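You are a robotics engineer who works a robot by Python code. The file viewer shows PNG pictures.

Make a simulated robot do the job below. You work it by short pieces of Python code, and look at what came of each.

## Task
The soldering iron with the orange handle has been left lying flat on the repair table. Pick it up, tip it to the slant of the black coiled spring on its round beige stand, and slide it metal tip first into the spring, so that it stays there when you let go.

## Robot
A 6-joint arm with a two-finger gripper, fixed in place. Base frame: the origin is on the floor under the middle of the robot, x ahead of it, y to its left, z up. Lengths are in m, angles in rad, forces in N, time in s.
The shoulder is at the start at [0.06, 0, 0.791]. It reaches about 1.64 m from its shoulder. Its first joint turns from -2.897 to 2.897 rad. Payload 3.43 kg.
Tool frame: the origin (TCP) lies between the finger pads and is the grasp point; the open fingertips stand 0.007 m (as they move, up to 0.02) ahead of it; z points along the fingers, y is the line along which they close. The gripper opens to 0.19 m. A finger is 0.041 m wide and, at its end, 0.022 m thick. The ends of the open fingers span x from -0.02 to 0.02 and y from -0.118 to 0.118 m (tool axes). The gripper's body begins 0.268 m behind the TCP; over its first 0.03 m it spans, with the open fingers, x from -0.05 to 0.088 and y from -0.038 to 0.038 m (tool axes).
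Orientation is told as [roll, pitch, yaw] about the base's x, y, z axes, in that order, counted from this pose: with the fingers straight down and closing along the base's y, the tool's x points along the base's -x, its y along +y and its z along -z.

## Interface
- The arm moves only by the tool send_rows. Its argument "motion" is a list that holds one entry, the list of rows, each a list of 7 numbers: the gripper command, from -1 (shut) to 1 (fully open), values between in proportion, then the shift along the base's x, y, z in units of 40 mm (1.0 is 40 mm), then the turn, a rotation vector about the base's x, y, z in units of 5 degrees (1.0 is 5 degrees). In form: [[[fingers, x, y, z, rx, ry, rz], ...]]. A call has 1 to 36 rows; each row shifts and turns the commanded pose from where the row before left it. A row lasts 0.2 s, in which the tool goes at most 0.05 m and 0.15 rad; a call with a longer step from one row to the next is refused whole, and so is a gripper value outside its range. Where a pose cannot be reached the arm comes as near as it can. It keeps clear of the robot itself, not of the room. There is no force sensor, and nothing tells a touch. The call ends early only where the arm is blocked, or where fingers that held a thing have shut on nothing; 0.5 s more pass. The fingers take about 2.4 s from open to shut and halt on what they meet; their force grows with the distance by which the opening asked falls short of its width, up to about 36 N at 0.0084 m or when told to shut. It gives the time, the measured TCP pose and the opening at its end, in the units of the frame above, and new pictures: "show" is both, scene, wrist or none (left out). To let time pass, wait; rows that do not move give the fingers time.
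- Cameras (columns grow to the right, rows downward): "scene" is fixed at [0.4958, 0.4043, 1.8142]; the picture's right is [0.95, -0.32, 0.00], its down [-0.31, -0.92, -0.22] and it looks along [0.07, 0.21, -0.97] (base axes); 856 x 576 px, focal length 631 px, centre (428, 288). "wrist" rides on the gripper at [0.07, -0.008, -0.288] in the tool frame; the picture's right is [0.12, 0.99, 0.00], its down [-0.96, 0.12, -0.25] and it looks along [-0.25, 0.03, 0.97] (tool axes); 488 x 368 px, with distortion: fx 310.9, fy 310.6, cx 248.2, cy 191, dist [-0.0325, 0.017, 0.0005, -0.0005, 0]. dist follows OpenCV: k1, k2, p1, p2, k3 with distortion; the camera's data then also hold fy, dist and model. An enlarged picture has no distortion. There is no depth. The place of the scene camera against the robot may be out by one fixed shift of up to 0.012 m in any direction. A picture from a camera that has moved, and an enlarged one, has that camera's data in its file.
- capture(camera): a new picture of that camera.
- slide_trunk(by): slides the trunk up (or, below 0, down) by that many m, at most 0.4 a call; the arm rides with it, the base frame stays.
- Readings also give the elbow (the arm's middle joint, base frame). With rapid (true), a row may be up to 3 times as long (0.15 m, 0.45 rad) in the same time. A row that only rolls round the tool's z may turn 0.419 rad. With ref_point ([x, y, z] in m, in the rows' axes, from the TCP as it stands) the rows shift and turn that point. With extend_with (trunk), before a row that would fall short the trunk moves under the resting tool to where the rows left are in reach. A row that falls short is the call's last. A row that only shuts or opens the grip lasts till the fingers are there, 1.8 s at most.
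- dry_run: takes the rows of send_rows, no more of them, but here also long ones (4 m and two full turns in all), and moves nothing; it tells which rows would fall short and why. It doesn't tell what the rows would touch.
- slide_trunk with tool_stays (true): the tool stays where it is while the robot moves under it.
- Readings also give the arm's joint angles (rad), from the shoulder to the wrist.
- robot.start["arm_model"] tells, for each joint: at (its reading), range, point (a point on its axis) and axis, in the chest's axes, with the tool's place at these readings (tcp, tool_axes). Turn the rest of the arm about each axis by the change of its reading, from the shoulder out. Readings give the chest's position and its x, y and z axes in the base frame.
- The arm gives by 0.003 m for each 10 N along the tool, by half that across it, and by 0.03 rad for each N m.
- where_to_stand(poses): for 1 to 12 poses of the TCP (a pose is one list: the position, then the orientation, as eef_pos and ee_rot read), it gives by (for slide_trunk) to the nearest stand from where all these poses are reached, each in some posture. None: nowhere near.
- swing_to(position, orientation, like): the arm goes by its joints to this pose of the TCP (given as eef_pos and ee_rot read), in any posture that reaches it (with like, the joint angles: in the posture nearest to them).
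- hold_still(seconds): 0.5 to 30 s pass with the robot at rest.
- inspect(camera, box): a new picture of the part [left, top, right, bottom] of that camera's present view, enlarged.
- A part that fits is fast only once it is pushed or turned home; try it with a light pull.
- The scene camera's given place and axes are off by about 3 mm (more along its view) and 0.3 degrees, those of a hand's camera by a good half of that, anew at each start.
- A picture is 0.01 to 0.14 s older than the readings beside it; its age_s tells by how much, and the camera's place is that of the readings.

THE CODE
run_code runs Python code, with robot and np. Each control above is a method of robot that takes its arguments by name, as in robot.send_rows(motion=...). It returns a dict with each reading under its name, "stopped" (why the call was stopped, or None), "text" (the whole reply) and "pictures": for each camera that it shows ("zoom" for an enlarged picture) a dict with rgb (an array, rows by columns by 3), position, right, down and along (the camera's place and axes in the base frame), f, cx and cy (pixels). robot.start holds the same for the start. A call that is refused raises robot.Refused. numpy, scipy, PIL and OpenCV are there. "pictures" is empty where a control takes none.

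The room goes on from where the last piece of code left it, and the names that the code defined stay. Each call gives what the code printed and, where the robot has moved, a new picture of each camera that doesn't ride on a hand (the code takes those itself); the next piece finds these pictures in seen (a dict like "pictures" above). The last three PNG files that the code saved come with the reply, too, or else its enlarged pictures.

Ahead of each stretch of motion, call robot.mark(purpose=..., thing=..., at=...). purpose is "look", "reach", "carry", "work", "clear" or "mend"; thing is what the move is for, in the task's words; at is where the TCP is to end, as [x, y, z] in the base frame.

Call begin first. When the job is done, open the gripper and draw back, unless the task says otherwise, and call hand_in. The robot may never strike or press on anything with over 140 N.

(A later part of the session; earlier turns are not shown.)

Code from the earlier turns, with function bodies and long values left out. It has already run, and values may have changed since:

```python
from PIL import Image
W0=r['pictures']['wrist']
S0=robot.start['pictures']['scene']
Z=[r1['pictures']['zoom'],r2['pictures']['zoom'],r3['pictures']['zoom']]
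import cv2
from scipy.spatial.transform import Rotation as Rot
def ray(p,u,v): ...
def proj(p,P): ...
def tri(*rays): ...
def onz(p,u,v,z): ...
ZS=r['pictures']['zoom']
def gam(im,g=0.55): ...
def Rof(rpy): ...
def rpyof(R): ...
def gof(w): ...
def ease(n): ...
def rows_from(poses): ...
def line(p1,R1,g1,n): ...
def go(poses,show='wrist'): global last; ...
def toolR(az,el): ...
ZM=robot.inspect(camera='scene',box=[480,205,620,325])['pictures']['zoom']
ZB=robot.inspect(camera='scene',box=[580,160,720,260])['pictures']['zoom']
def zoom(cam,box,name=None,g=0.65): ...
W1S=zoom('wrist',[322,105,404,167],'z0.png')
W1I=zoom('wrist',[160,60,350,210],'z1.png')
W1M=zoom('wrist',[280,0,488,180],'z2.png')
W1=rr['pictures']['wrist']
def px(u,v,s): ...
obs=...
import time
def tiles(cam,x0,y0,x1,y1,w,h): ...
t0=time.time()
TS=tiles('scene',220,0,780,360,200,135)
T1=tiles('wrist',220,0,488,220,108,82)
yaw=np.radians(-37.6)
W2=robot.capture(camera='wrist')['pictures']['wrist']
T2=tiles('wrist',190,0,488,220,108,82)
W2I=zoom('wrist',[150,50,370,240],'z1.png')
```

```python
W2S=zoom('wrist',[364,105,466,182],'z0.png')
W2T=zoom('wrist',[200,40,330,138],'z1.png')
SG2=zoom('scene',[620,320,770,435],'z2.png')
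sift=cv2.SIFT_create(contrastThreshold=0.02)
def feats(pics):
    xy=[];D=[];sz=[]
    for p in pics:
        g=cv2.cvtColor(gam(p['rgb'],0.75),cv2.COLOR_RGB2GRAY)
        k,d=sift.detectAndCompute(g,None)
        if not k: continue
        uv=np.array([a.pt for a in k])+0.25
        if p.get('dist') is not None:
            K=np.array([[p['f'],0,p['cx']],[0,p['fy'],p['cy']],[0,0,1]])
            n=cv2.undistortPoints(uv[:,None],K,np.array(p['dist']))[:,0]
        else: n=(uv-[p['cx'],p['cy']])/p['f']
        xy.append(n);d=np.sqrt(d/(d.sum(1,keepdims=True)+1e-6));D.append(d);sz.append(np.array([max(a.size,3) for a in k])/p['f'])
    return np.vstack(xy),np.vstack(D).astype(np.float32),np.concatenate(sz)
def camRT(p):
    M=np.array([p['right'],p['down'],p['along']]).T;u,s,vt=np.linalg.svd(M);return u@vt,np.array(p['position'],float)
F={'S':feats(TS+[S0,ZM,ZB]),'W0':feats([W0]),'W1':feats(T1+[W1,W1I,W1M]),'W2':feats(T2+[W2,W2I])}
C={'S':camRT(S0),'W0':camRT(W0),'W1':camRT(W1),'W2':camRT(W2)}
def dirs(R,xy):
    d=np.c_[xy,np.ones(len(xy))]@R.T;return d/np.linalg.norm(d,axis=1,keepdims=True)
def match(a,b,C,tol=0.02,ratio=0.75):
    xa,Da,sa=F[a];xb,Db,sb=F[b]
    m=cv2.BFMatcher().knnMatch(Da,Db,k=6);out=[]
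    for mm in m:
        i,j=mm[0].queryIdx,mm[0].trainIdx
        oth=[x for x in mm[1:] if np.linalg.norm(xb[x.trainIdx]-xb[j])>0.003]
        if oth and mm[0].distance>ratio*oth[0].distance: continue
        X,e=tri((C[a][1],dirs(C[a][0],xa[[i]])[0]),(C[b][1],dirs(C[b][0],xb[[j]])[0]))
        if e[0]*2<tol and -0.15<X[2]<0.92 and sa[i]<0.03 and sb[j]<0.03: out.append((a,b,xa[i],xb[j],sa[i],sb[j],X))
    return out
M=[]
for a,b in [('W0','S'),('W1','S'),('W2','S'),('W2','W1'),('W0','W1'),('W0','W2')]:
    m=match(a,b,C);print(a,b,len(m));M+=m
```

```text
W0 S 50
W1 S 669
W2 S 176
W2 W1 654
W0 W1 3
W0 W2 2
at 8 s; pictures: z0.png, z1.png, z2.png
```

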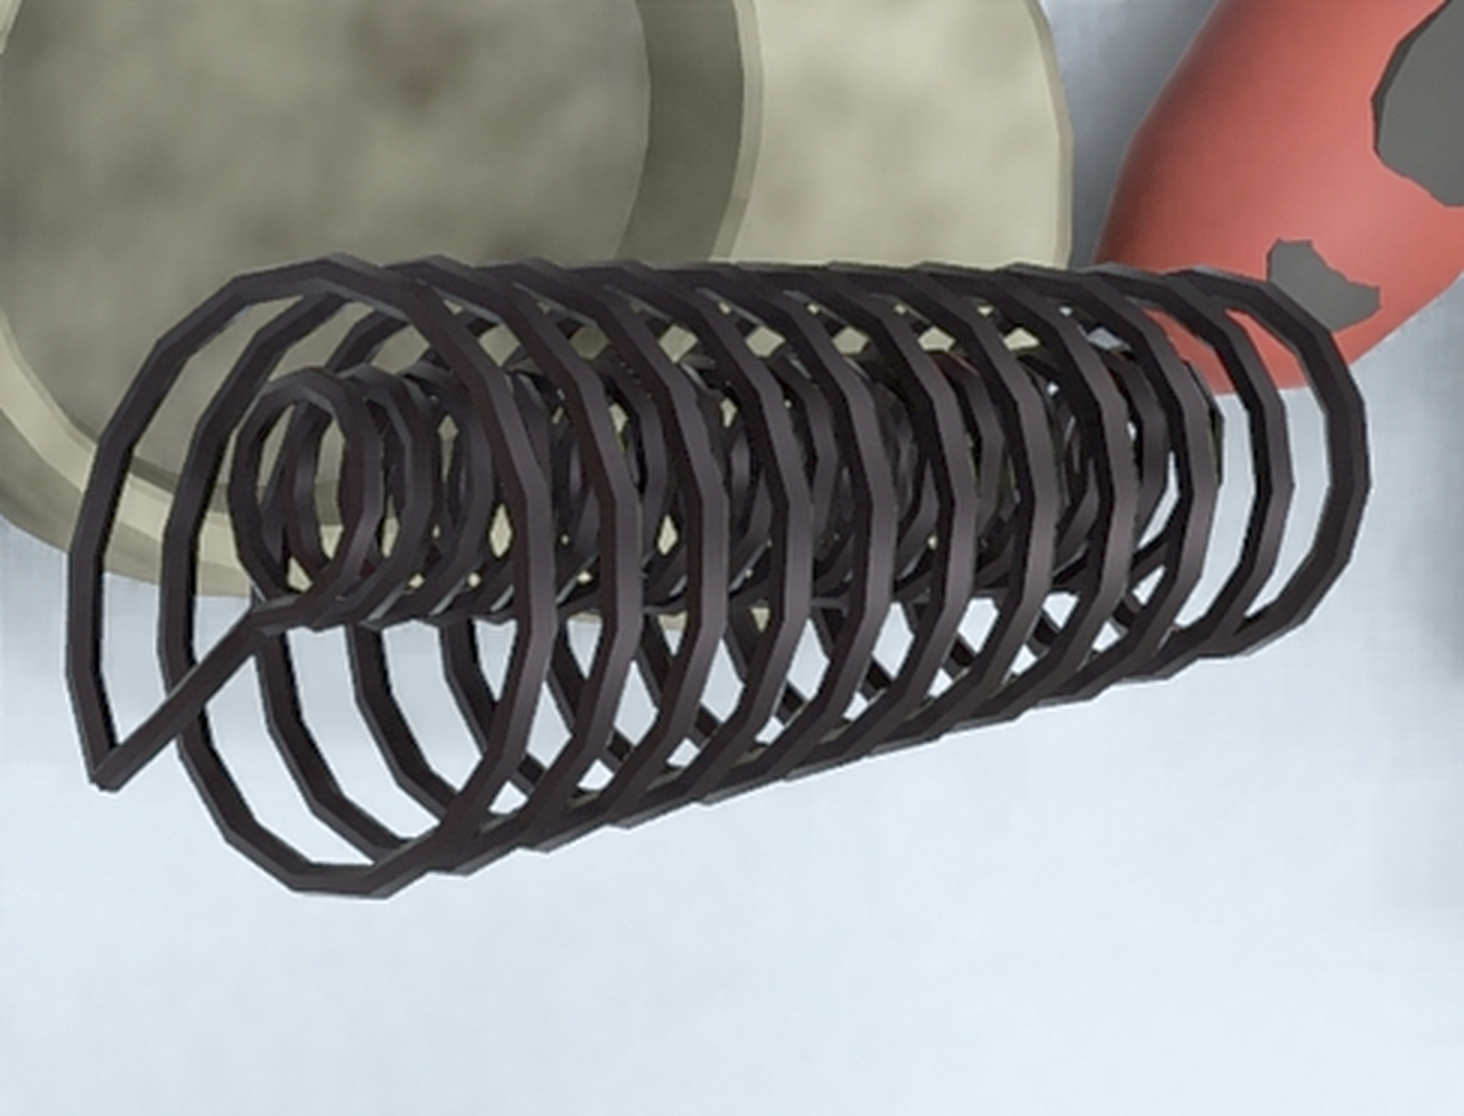

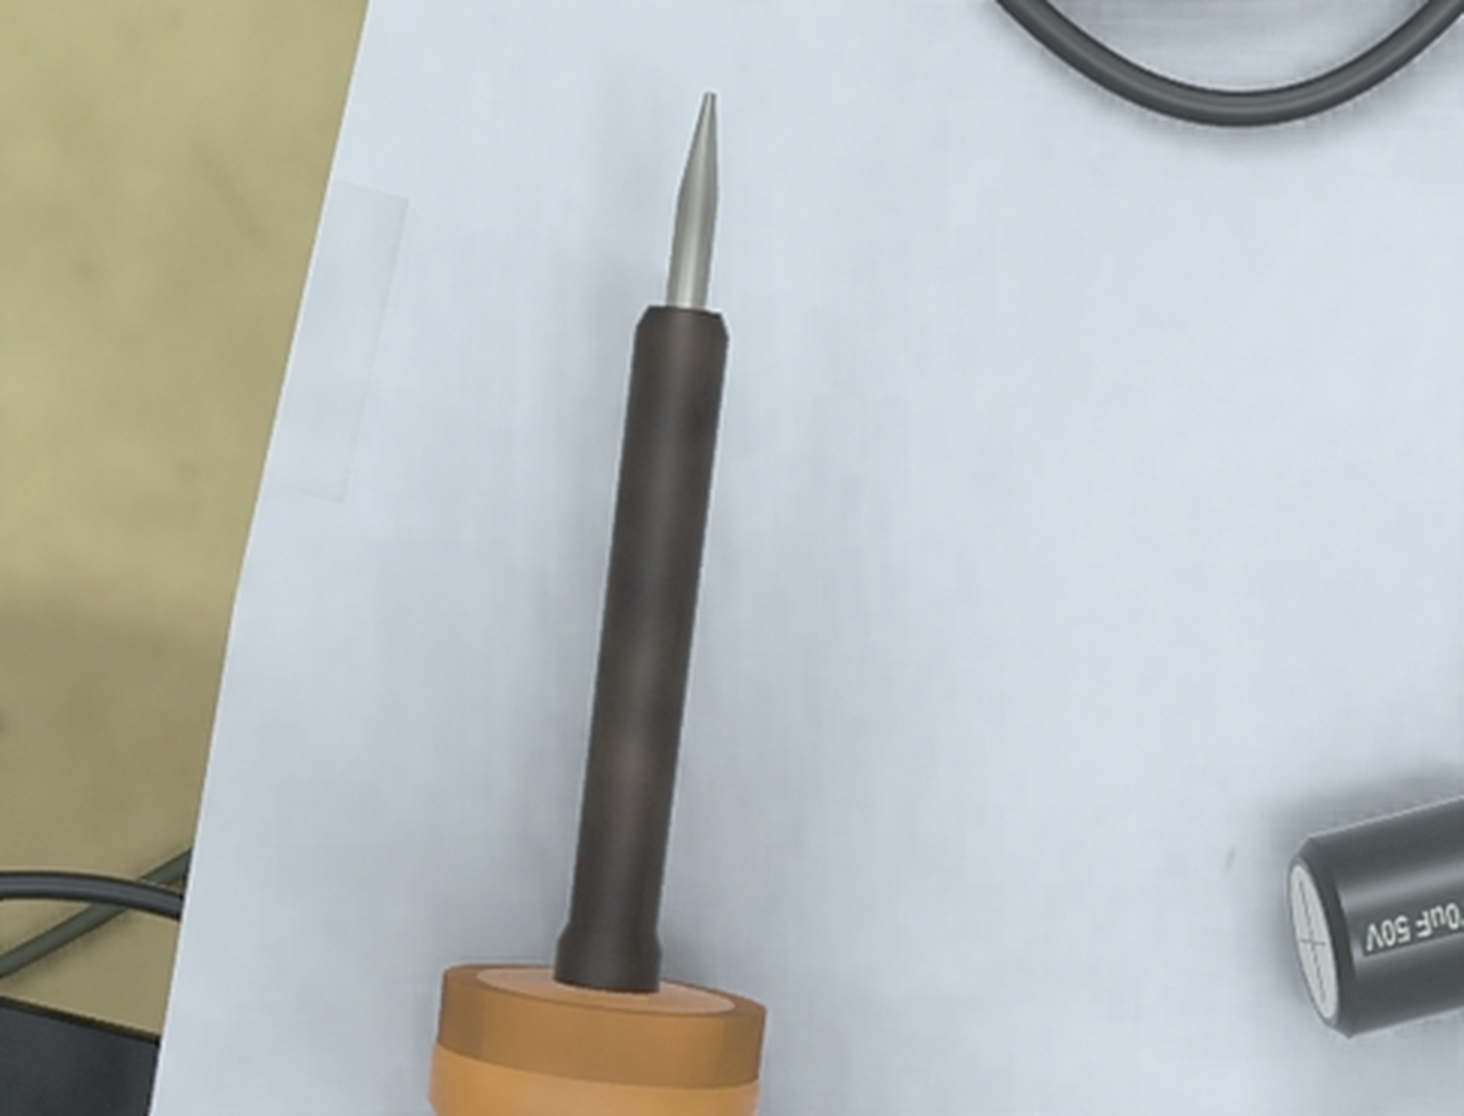

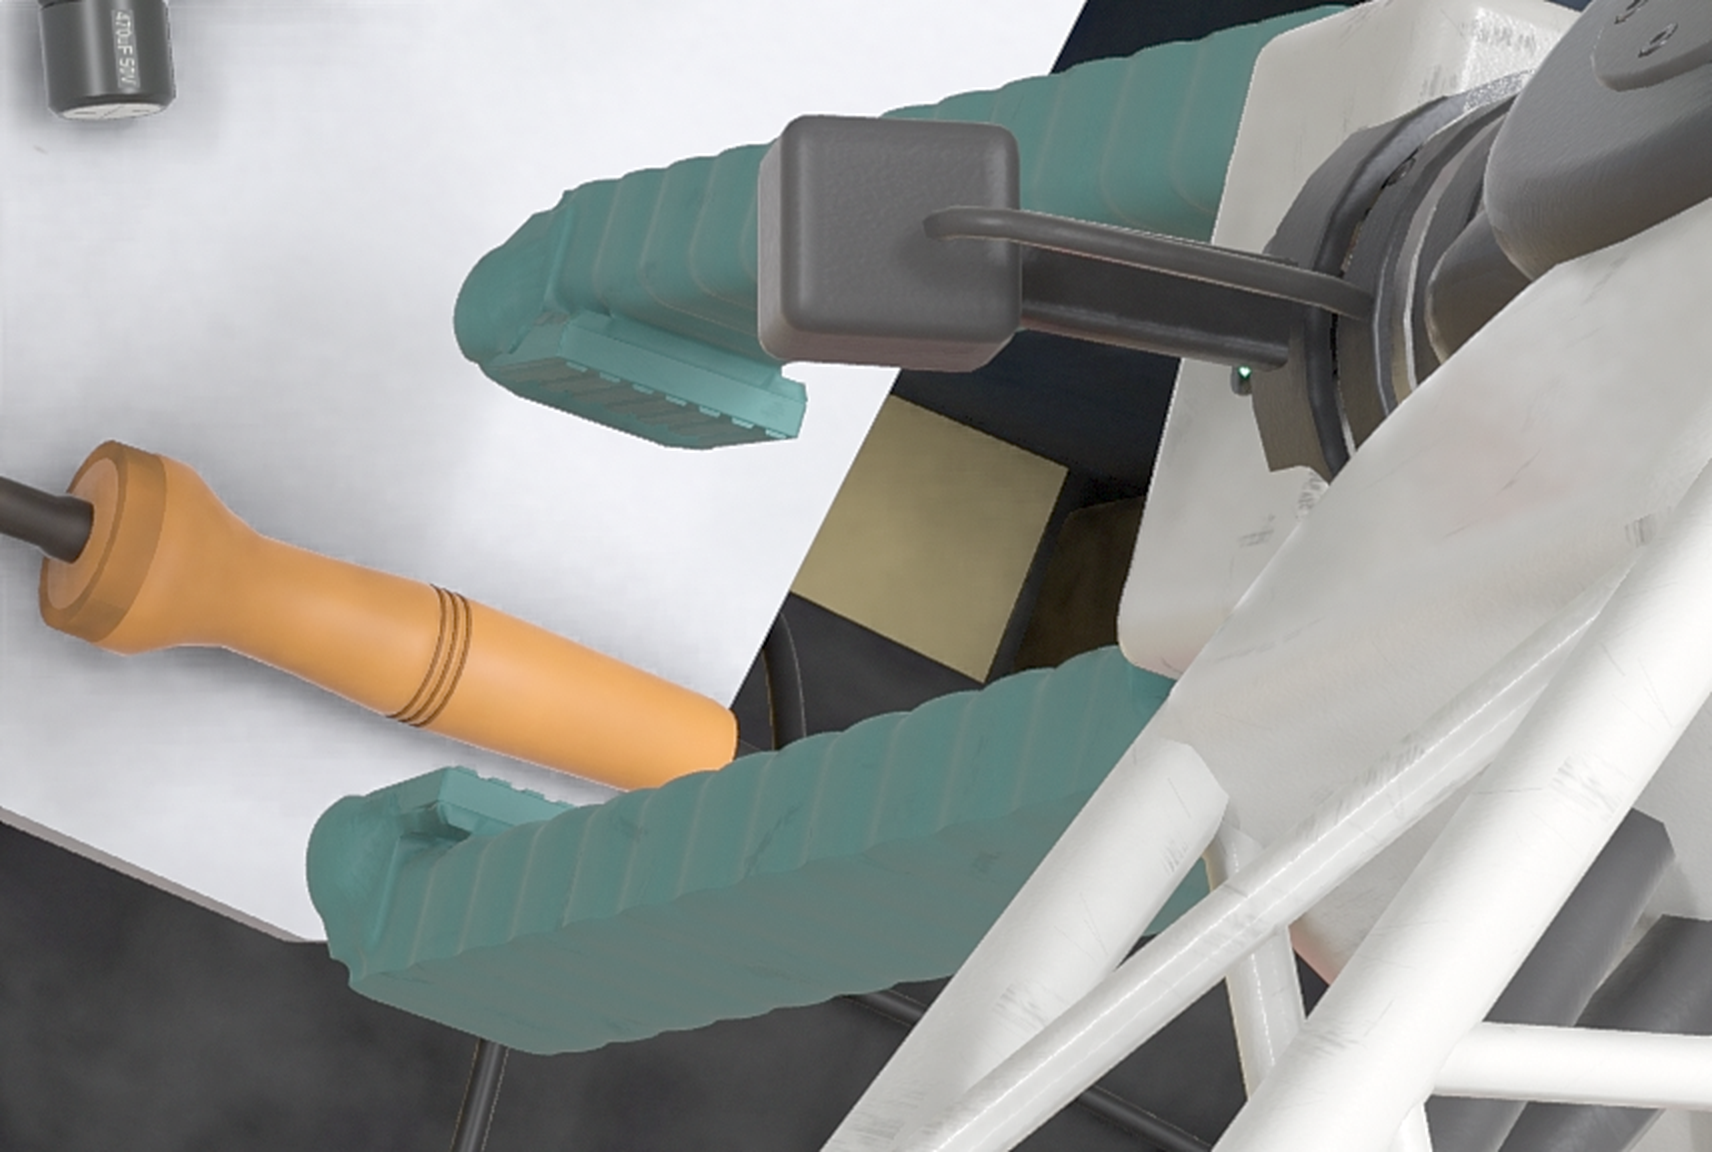

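```python
from scipy.optimize import least_squares
from scipy.spatial import cKDTree
from scipy.sparse.csgraph import connected_components
from scipy.sparse import coo_matrix
def tracks(M,V):
    nodes=[];E=[]
    for a,b,xa,xb,sa,sb,X in M:
        nodes+=[(V.index(a),*xa,sa),(V.index(b),*xb,sb)];E.append((len(nodes)-2,len(nodes)-1))
    N=np.array(nodes);sc=np.where(N[:,0]==0,2.5,1.0)
    E+=list(cKDTree(np.c_[N[:,0],N[:,1]*sc,N[:,2]*sc,np.log(N[:,3])*0.001]).query_pairs(0.0009))
    E=np.array(E);n,l=connected_components(coo_matrix((np.ones(len(E)),(E[:,0],E[:,1])),shape=(len(N),)*2),directed=False)
    XY=np.zeros((n,len(V),2));Wt=np.zeros((n,len(V)));ok=np.ones(n,bool)
    for t in range(n):
        for v in range(len(V)):
            s=N[(l==t)&(N[:,0]==v)]
            if len(s):
                XY[t,v]=np.median(s[:,1:3],0);Wt[t,v]=1/(0.1*s[:,3].min()+(0.0001 if v==0 else 0.0002))
                if np.ptp(s[:,1:3],axis=0).max()>0.005: ok[t]=False
    return XY[ok],Wt[ok]
def cams(x,V):
    out={}
    for i,v in enumerate(V):
        R,t=C[v];d=x[6+6*i:12+6*i]
        if v!='S': t=t+R@x[3:6];R=R@Rot.from_rotvec(x[:3]).as_matrix()
        out[v]=(Rot.from_rotvec(d[:3]).as_matrix()@R,t+d[3:])
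    return out
def triall(CC,V,XY,Wt):
    D=np.stack([dirs(CC[v][0],XY[:,i]) for i,v in enumerate(V)],1);O=np.array([CC[v][1] for v in V])
    Pm=np.eye(3)-D[...,None]*D[...,None,:];rng=np.ones(Wt.shape)*(O[:,2]-0.76)
    for it in range(2):
        w=(Wt/rng)**2
        X=np.linalg.solve((Pm*w[...,None,None]).sum(1),np.einsum('tv,tvij,vj->ti',w,Pm,O)[...,None])[...,0]
        rng=np.linalg.norm(X[:,None]-O,axis=2)
    res=np.einsum('tvij,tvj->tvi',Pm,X[:,None]-O)*(Wt/rng)[...,None]
    return X,res
def BA(M,V,x0=None):
    XY,Wt=tracks(M,V)
    sig=np.r_[[0.003]*3,[0.002]*3,[0.006]*3,[0.008]*3,np.tile([0.0012]*3+[0.0004]*3,len(V)-1)]
    x=np.zeros(len(sig)) if x0 is None else np.r_[x0,np.zeros(len(sig)-len(x0))]
    for c in (10,3,1.2):
        def f(y):
            X,res=triall(cams(y*sig,V),V,XY,Wt);r=res.reshape(len(X),-1);n2=(r**2).sum(1)+1e-12
            return np.r_[(r*np.sqrt(c*c*np.log1p(n2/c/c)/n2)[:,None]).ravel(),y]
        s=least_squares(f,x/sig);x=s.x*sig
    X,res=triall(cams(x,V),V,XY,Wt);e=np.sqrt((res**2).sum((1,2)))
    print(len(X),'tracks; multi',((Wt>0).sum(1)>2).sum(),'median',np.median(e));print(x.reshape(-1,6)*1000)
    print('sd',(np.sqrt(np.diag(np.linalg.inv(s.jac.T@s.jac)))*sig).reshape(-1,6)[:2]*1000)
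    return x,cams(x,V),X,e,Wt
V=['S','W0','W1','W2']
xb,CC,X,e,Wt=BA(M,V)
def fix(p,v):
    q=dict(p);R,t=CC[v];q['position']=t;q['right'],q['down'],q['along']=R.T;return q
def vof(p):
    return min(C,key=lambda v:np.linalg.norm(C[v][1]-p['position']))
def fx(p): return fix(p,vof(p))
def T(o): 
    X,e=tri(*[ray(fx(p),u/s,v/s) for p,u,v,s in o]);return X,np.round(np.array(e)*1000,2)
obs['tip'].append((W2T,710,93,3));obs['shoulder'].append((W2T,685,310,3));obs['c2'].append((W2I,474,922,3))
obs['sp1']=[(W1I,1154,95,3),(ZM,1135,999,2),(W2I,1202,39,3)];obs['sp2'].append((W2I,1450,789,3))
obs['k1'].append((W2S,106,778,3));obs['k2'].append((W2S,258,618,3));obs['lowtop'].append((W2S,1352,480,3));obs['mouthtop'].append((W2S,540,570,3))
for k,o in obs.items(): print(k,*T(o))
```

```text
739 tracks; multi 108 median 0.3077796456019544
[[ 1.7474 -3.3489  2.1392  0.3679 -1.7074  0.0695]
 [ 0.0579  2.9913 -1.2016 -1.044  -9.8163  8.481 ]
 [-0.2726 -0.126  -0.3467 -0.0024 -0.0839 -0.0946]
 [-0.1617  0.2938 -0.1955  0.0811 -0.1751  0.3902]
 [ 0.2283  0.1016  0.08   -0.0763  0.2834 -0.3166]]
sd [[1.8418 2.0399 2.1101 1.8596 1.779  1.9368]
 [1.9671 2.1089 2.1368 2.8352 2.3375 2.4114]]
tip [0.7547 0.4349 0.7752] [0.1  0.16 0.06]
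shoulder [0.77   0.4229 0.7755] [0.27 0.46 0.39]
c1 [0.835  0.3103 0.7514] [0.1 0.1]
c2 [0.8805 0.2929 0.7548] [0.09 0.11 0.19]
sp1 [0.8043 0.5075 0.7521] [0.01 0.01 0.02]
sp2 [0.9634 0.4852 0.7519] [0.09 0.1  0.08]
k1 [0.9042 0.4684 0.822 ] [0.01 0.05 0.05]
k2 [0.8953 0.4782 0.8356] [0.06 0.19 0.16]
lowtop [0.9272 0.5478 0.8264] [0.53 1.29 0.89]
mouthtop [0.8971 0.49   0.8482] [0.66 0.96 0.9 ]
lite [0.8165 0.5851 0.788 ] [0.2 0.2]
rel [0.8072 0.603  0.7879] [0.02 0.02]
at 8 s; pictures: none, as the robot has not moved
```

```python
OP=[(ZS,2,[(960,1042),(860,1038),(760,1022),(675,990),(622,950),(604,905),(620,857),(680,815),(765,787),(870,778),(965,790),(1045,815),(1090,848),(1105,885),(1085,925),(1025,952),(940,966),(850,964),(760,945),(690,918),(635,878)],
 [(870,712),(860,645),(865,578),(850,511),(850,445),(850,380),(845,315),(840,250),(840,183),(840,121)],[(678,200),(705,158),(760,132),(830,120),(890,124),(945,142),(975,168),(980,190)]),
(W2S,3,[(106,778),(86,670),(86,555),(112,445),(165,350),(240,290),(330,268),(410,295),(480,370),(528,480),(540,600),(515,730),(460,830),(382,882),(300,876),(230,830),(190,745),(176,640),(180,530),(205,425),(260,340),(330,290)],
 [(625,540),(712,540),(795,540),(878,530),(960,520),(1040,510),(1118,500),(1197,490),(1275,480),(1352,470)],[(1200,278),(1270,295),(1322,345),(1350,410),(1352,480),(1335,555),(1295,615),(1245,645)]),
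(W1S,3,[(197,797),(180,700),(181,600),(195,500),(230,410),(285,350),(360,323),(425,350),(475,425),(508,525),(518,630),(508,745),(470,835),(418,882),(355,880),(300,830),(272,750),(265,660),(270,560),(290,460),(330,385)],
 [(600,600),(684,590),(765,580),(845,570),(923,560),(1002,550),(1080,540),(1157,530),(1235,520),(1310,510)],[(1170,330),(1230,340),(1275,375),(1303,440),(1311,510),(1302,580),(1275,635),(1235,662)])]
IP=[(ZS,2,[(876,936),(880,910),(860,885),(820,866),(775,862),(725,868),(697,885),(695,903),(725,920),(780,925),(830,917),(870,895),(885,870),(865,840),(820,822),(770,817),(720,825)]),
(W2S,3,[(258,618),(310,605),(350,570),(372,515),(370,450),(345,398),(310,380),(270,400),(245,445),(241,505),(256,565),(285,605),(320,618),(370,602),(410,560),(430,500),(425,440),(400,392),(365,375)]),
(W1S,3,[(308,642),(350,625),(378,575),(388,520),(380,460),(355,425),(325,430),(303,475),(298,530),(308,590),(330,625)])]
def helix(h,t,sgn=1):
    B=toolR(h[3],h[4]);ph=h[5]+sgn*2*np.pi*t;r=h[6]+h[7]*t
    return h[:3]+np.c_[h[8]*t,r*np.cos(ph),r*np.sin(ph)]@B.T
def dcurve(uv,pts):
    a=uv[:-1];b=uv[1:]-a;q=pts[:,None]-a;s=np.clip((q*b).sum(2)/(b*b).sum(1),0,1);d=q-s[...,None]*b;n=np.linalg.norm(d,axis=2);j=n.argmin(1);i=np.arange(len(pts))
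    return n[i,j]*np.sign(b[j,0]*d[i,j,1]-b[j,1]*d[i,j,0])
def mmpp(p): return np.linalg.norm(p['position']-np.array([0.9,0.49,0.83]))/p['f']*1000
def fo(h):
    r=[]
    for p,s,a,b,c in OP:
        q=fx(p);k=mmpp(q)
        r+=list(k*(proj(q,helix(h,np.array([0.])))[0]-np.array(a[0])/s))
        r+=list(k*dcurve(proj(q,helix(h,np.linspace(0,1.45,70))),np.array(a)/s))
        for i,pt in enumerate(b): r+=list(k*dcurve(proj(q,helix(h,np.linspace(i+1.4,i+1.8,20))),np.array([pt])/s))
        r+=list(k*dcurve(proj(q,helix(h,np.linspace(10.25,10.95,40))),np.array(c)/s))
    return np.array(r)
so=least_squares(fo,[0.89,0.475,0.838,1.1,0.3,0.9,0.02,-0.0007,0.007],x_scale=[.001]*3+[.02,.02,.05,.001,.0001,.0001],loss='soft_l1',f_scale=0.3);ho=so.x
print('outer',ho,np.degrees(ho[3:6]),np.std(so.fun))
def fi(y):
    h=np.r_[y[:3],ho[3:5],y[3],y[4],0,y[5]];r=[]
    for p,s,a in IP:
        q=fx(p);k=mmpp(q)
        r+=list(k*(proj(q,helix(h,np.array([0.]),-1))[0]-np.array(a[0])/s))
        r+=list(k*dcurve(proj(q,helix(h,np.linspace(0,1.7,70),-1)),np.array(a)/s))
    return np.array(r)
si=least_squares(fi,[0.889,0.481,0.836,0.2,0.008,0.004],x_scale=[.001]*3+[.05,.001,.0001],loss='soft_l1',f_scale=0.3);y=si.x;hi=np.r_[y[:3],ho[3:5],y[3],y[4],0,y[5]]
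print('inner',hi,np.std(si.fun),'offset in spring frame',toolR(*ho[3:5]).T@(hi[:3]-ho[:3]))
def overlay(p,s,name,curves,g=0.65):
    im=np.ascontiguousarray(cv2.resize(gam(p['rgb'],g),None,fx=s,fy=s,interpolation=cv2.INTER_CUBIC))
    for Pts,col in curves:
        uv=proj(fx(p),Pts)*s;cv2.polylines(im,[np.round(uv*16).astype(np.int32)],False,col,1,cv2.LINE_AA,4)
    Image.fromarray(im).save(name)
cv=[(helix(ho,np.linspace(0,11,500)),(0,255,0)),(helix(hi,np.linspace(0,16,600),-1),(255,60,60))]
overlay(ZS,2,'z0.png',cv);overlay(W2S,3,'z1.png',cv);overlay(W1S,3,'z2.png',cv)
```

```text
outer [ 0.8933  0.4788  0.837   1.1134  0.2581  0.8169  0.0207 -0.0007  0.007 ] [63.7958 14.7893 46.8049] 0.5516991770866453
inner [0.8886 0.482  0.8365 1.1134 0.2581 0.1673 0.0078 0.     0.0043] 0.23392570568981078 offset in spring frame [ 0.0008 -0.0057  0.0002]
at 8 s; pictures: z0.png, z1.png, z2.png
```

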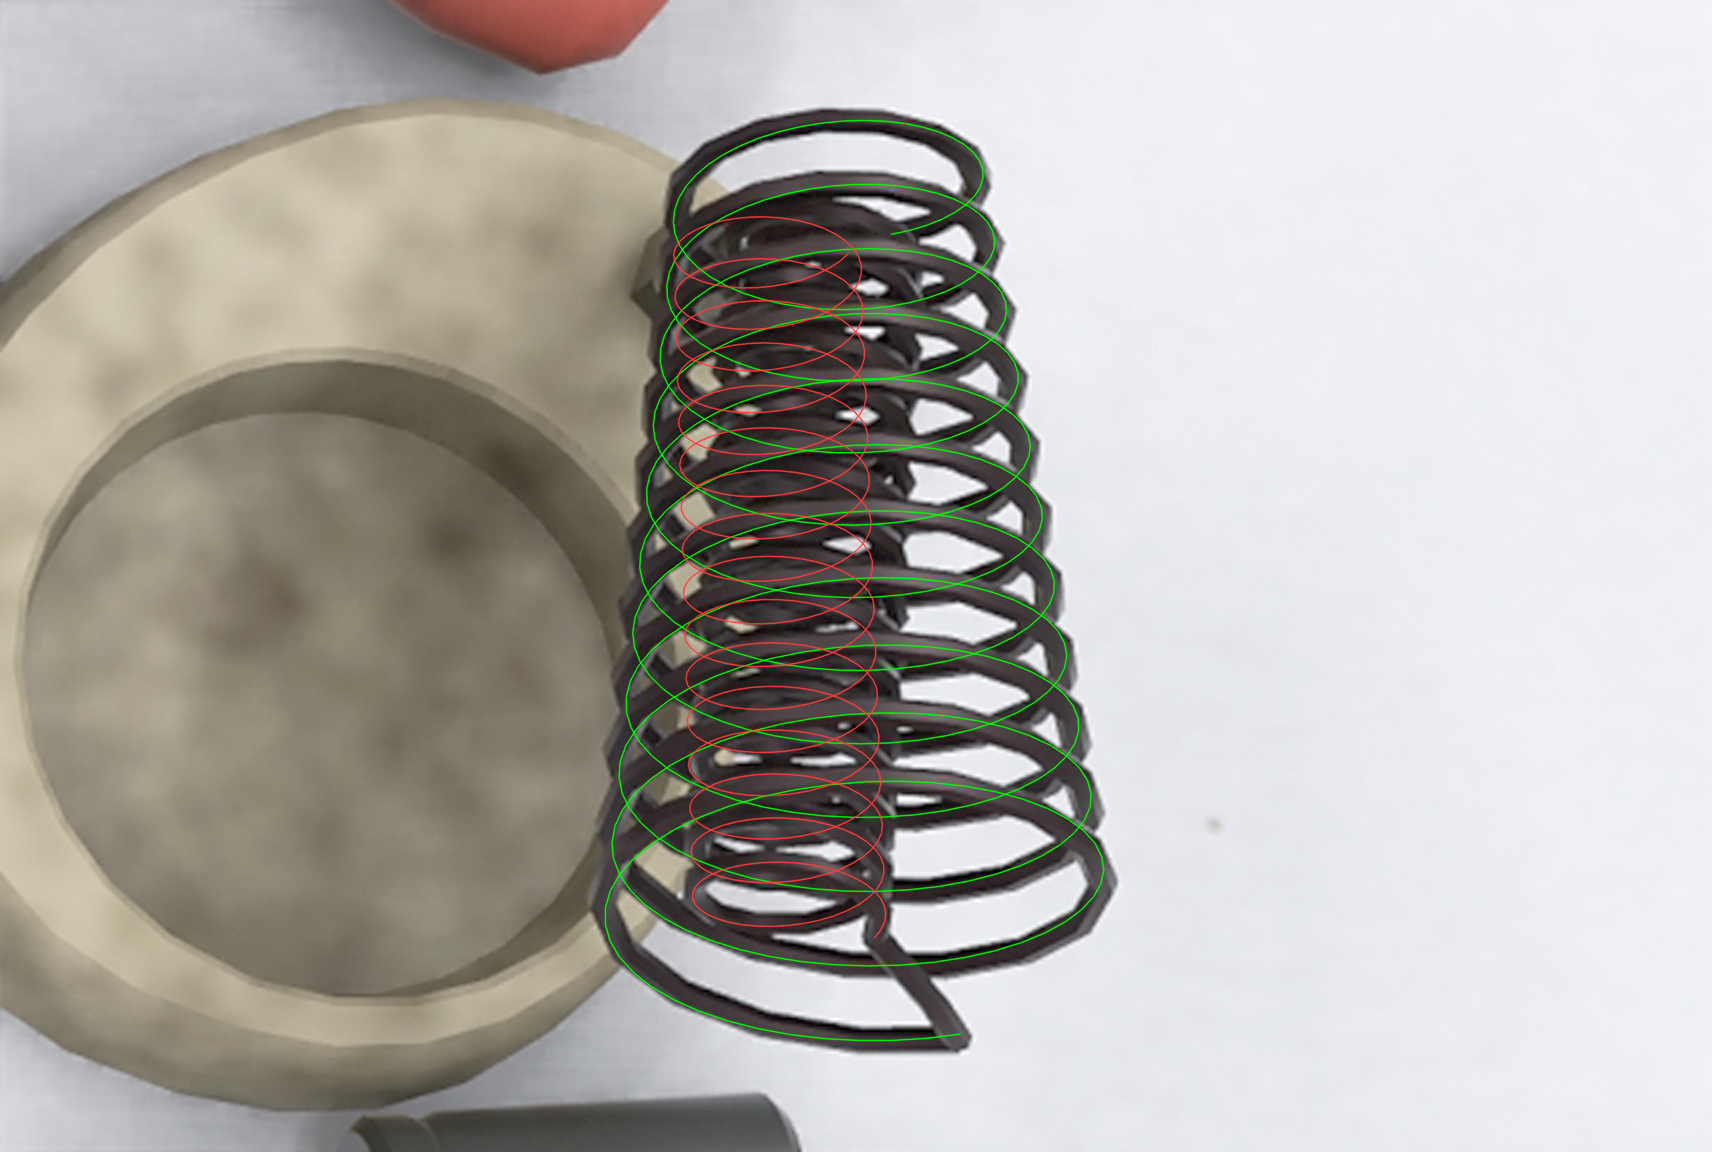

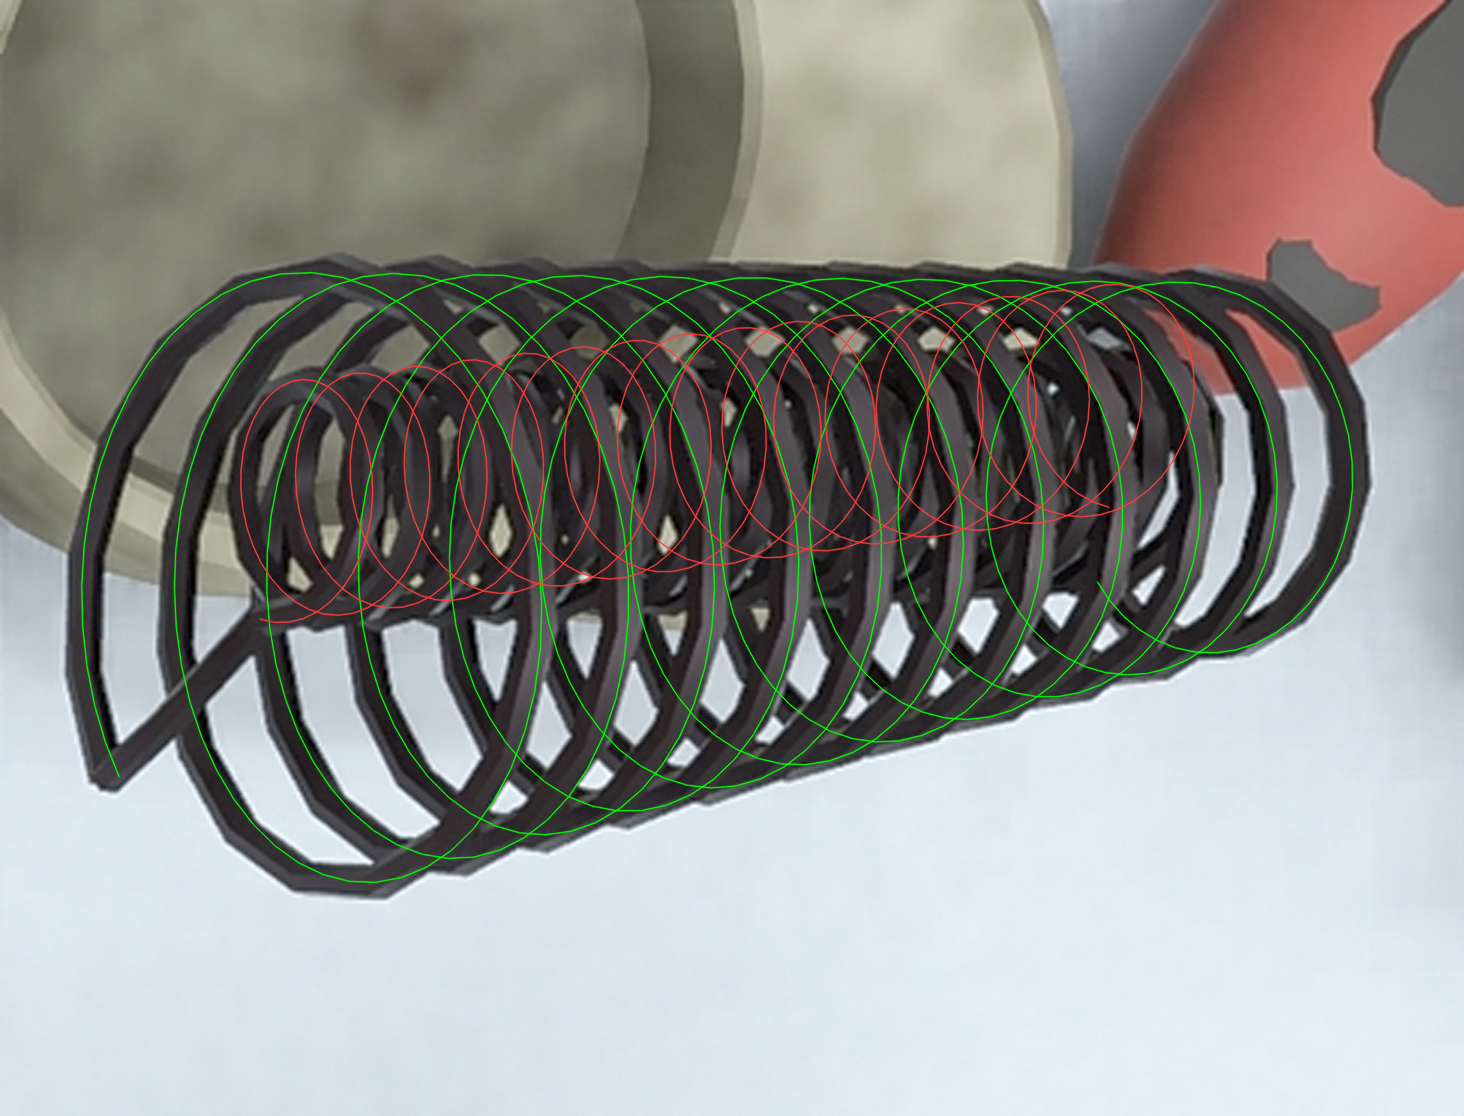

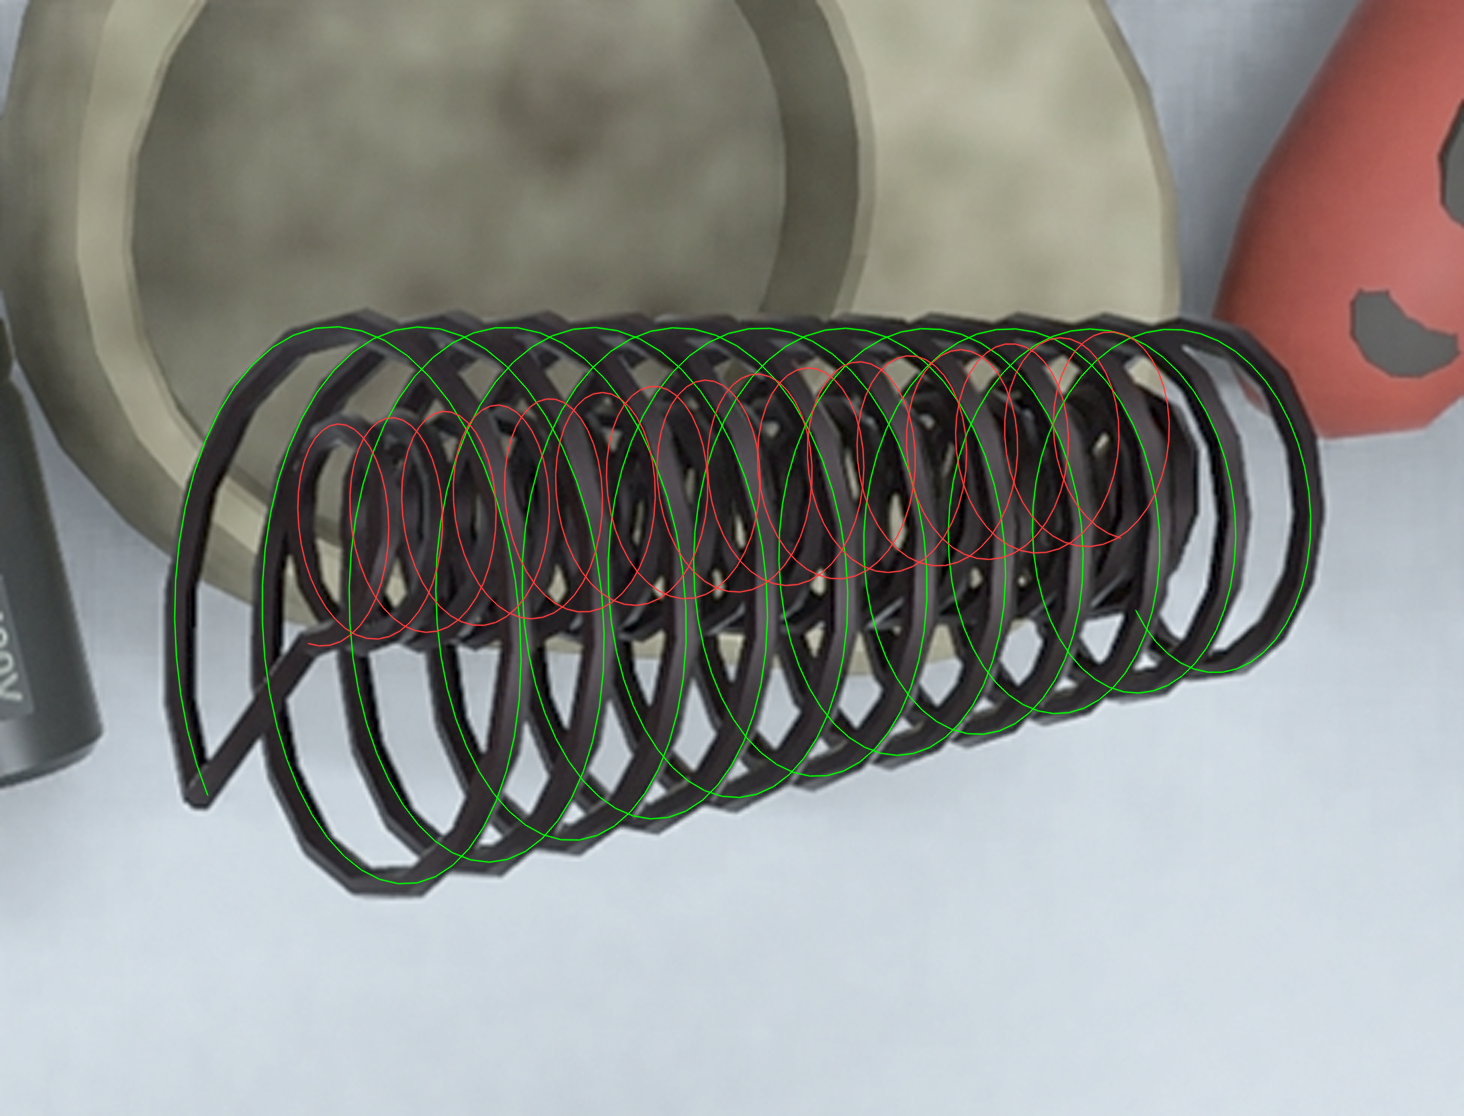

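```python
def helix(h,t,sgn=1):
    B=toolR(h[3],h[4]);ph=h[5]+sgn*2*np.pi*t;r=h[6]+h[7]*t
    sy,sz=(h[9],h[10]) if len(h)>9 else (0,0)
    return h[:3]+np.c_[h[8]*t,r*np.cos(ph)+sy*t,r*np.sin(ph)+sz*t]@B.T
so=least_squares(fo,np.r_[ho[:9],0,0],x_scale=[.001]*3+[.02,.02,.05,.001,.0001,.0001,.0001,.0001],loss='soft_l1',f_scale=0.3);ho=so.x
print('outer',ho[:3],np.degrees(ho[3:6]),ho[6:]*1000,np.std(so.fun))
si=least_squares(fi,si.x,x_scale=[.001]*3+[.05,.001,.0001],loss='soft_l1',f_scale=0.3);y=si.x;hi=np.r_[y[:3],ho[3:5],y[3],y[4],0,y[5]]
print('inner',hi,hi[6:]*1000,np.std(si.fun),'offset in spring frame',toolR(*ho[3:5]).T@(hi[:3]-ho[:3]))
cv=[(helix(ho,np.linspace(0,11,500)),(0,255,0)),(helix(hi,np.linspace(0,16,600),-1),(255,60,60))]
overlay(ZS,2,'z0.png',cv,0.5);overlay(W2S,3,'z1.png',cv,0.5)
# iron axis points
obs['ringsC']=[(W1I,640,797,3),(W2I,660,756,3),(Z[2],535,320,1)]
obs['collarC']=[(W1I,669,501,3),(W2I,695,457,3),(Z[2],323,247,1)]
obs['endC']=[(W1I,617,1022,3),(W2I,635,982,3),(Z[2],703,381,1)]
for k in ['tip','collarC','ringsC','endC']: print(k,*T(obs[k]))
```

```text
outer [0.8936 0.4789 0.8364] [59.7902 13.552  46.3483] [21.0411 -0.7664  6.8953 -0.5106  0.0289] 0.20191865007903592
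inner [0.8884 0.4821 0.8365 1.0435 0.2365 0.0637 0.0079 0.     0.0042] [7.8825 0.     4.2056] 0.17040355841217603 offset in spring frame [ 0.0001 -0.0061 -0.0001]
tip [0.7547 0.4349 0.7752] [0.1  0.16 0.06]
collarC [0.8202 0.3842 0.7697] [0.11 0.09 0.03]
ringsC [0.8679 0.3475 0.7674] [0.24 0.24 0.17]
endC [0.9075 0.3171 0.7613] [0.44 0.58 1.01]
at 8 s; pictures: z0.png, z1.png
```

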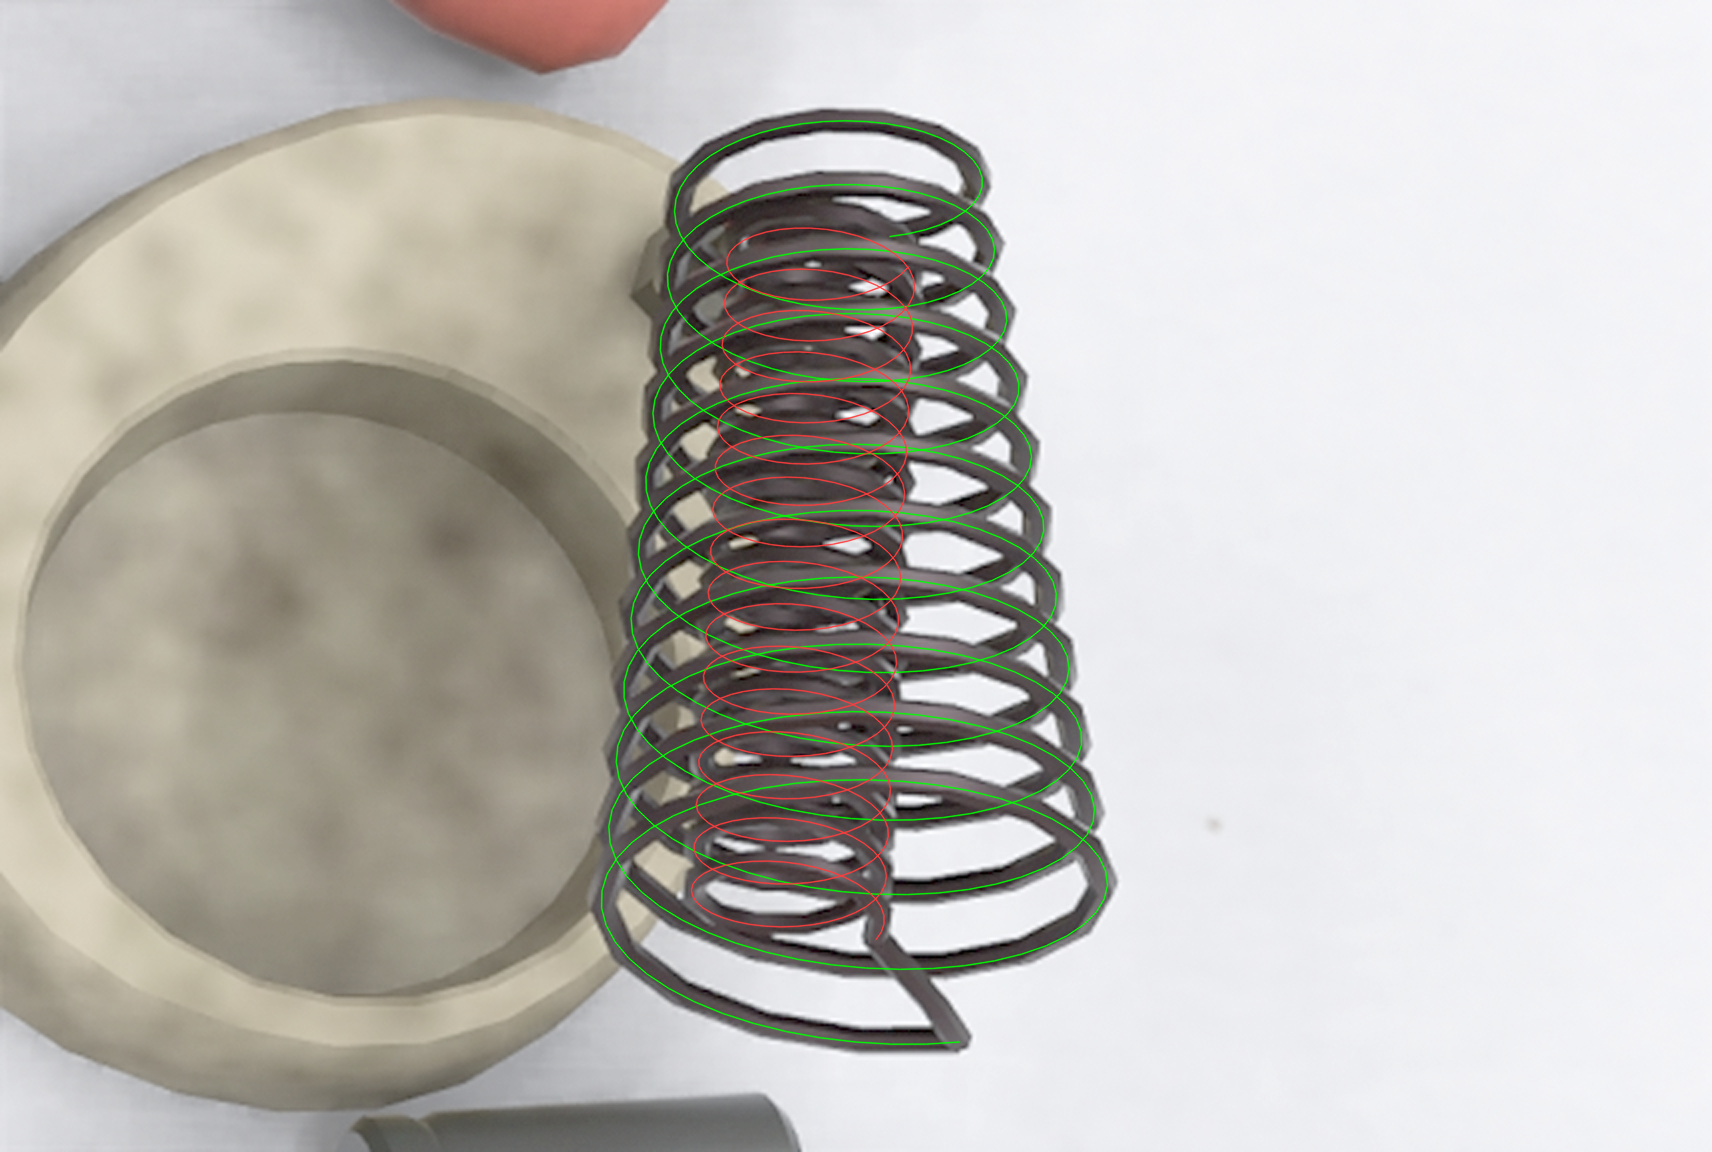

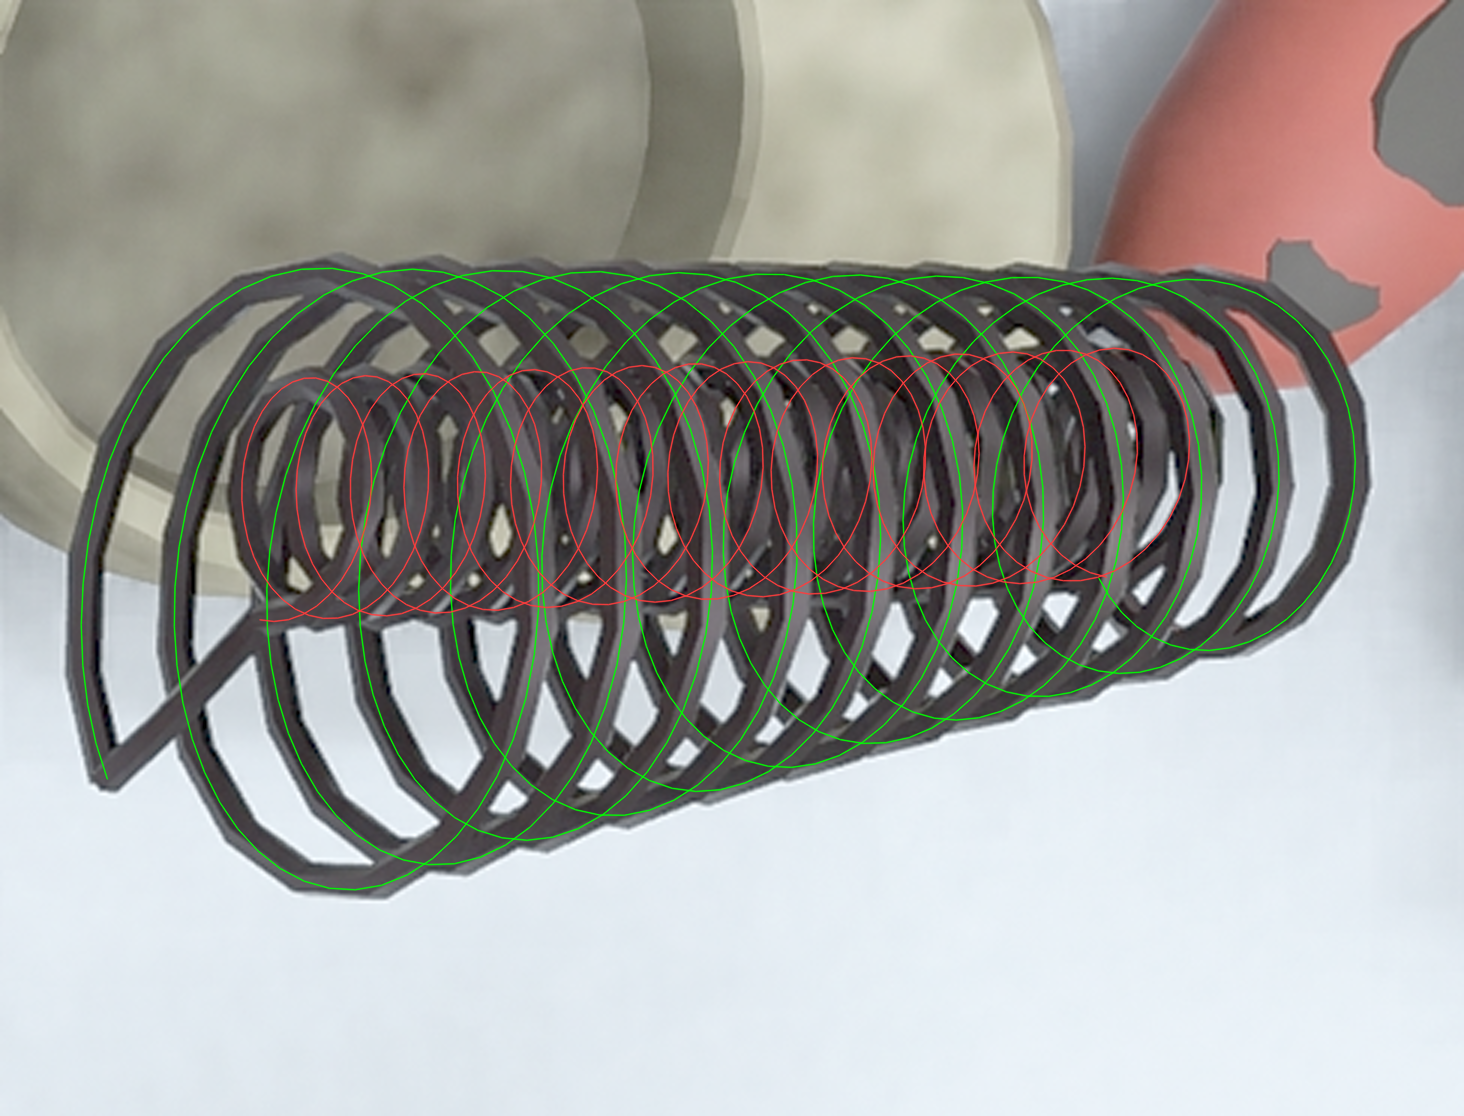

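```python
Rg=Rof([0,0,np.radians(-37.4)]);pg=np.array([0.8668,0.3485,0.7755])
P=line(pg,Rg,gof(0.055),7)
Rf=toolR(np.radians(59.6),np.radians(17.5));ax=toolR(*ho[3:5])[:,0]
Q=P+[(pg+[0,0,0.1],Rg,-1),(hi[:3]-0.17*ax+[0,0,.009],Rf,-1),(hi[:3]-0.05*ax+[0,0,.009],Rf,-1),(hi[:3]-0.09*ax+[0,0,.1],Rf,-1)]
d=robot.dry_run(motion=[rows_from(Q)])['text'];print(d)
if 'every row' in d:
    robot.mark(purpose='reach',thing='soldering iron with the orange handle',at=list(map(float,pg)))
    r=go(P+[(pg,Rg,-1.0)])
    pose3=(np.array(last['eef_pos']),Rof(last['ee_rot']))
    W3=robot.capture(camera='wrist')['pictures']['wrist']
    Image.fromarray(W3['rgb']).resize((1464,1104),Image.LANCZOS).save('w0.png')
    S3=zoom('scene',[565,325,715,425],'z1.png')
```

```text
every row is in reach
t: 10.8
eef_pos: [0.8677, 0.3498, 0.776]
ee_rot: [0.001, 0.003, -0.658]
opening: 0.0222
joint angles: [-0.408, 0.531, 0.0, 1.503, 0.002, 1.108, 1.065]
elbow: [0.4262, 0.1557, 1.3775]
joints allow a turn about the tool's z of: [1.92, -4.014]
trunk travel left (down, up): [-0.166, 0.074]
chest position: [0.0003, 0.0007, 0.7904]
chest axes: [[1.0, 0.0, -0.0001], [0.0, 1.0, -0.0002], [0.0001, 0.0002, 1.0]]
cmd [0.8668 0.3485 0.7755] [ 0.      0.     -0.6528]
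at 11 s; pictures: scene, w0.png, z1.png
```

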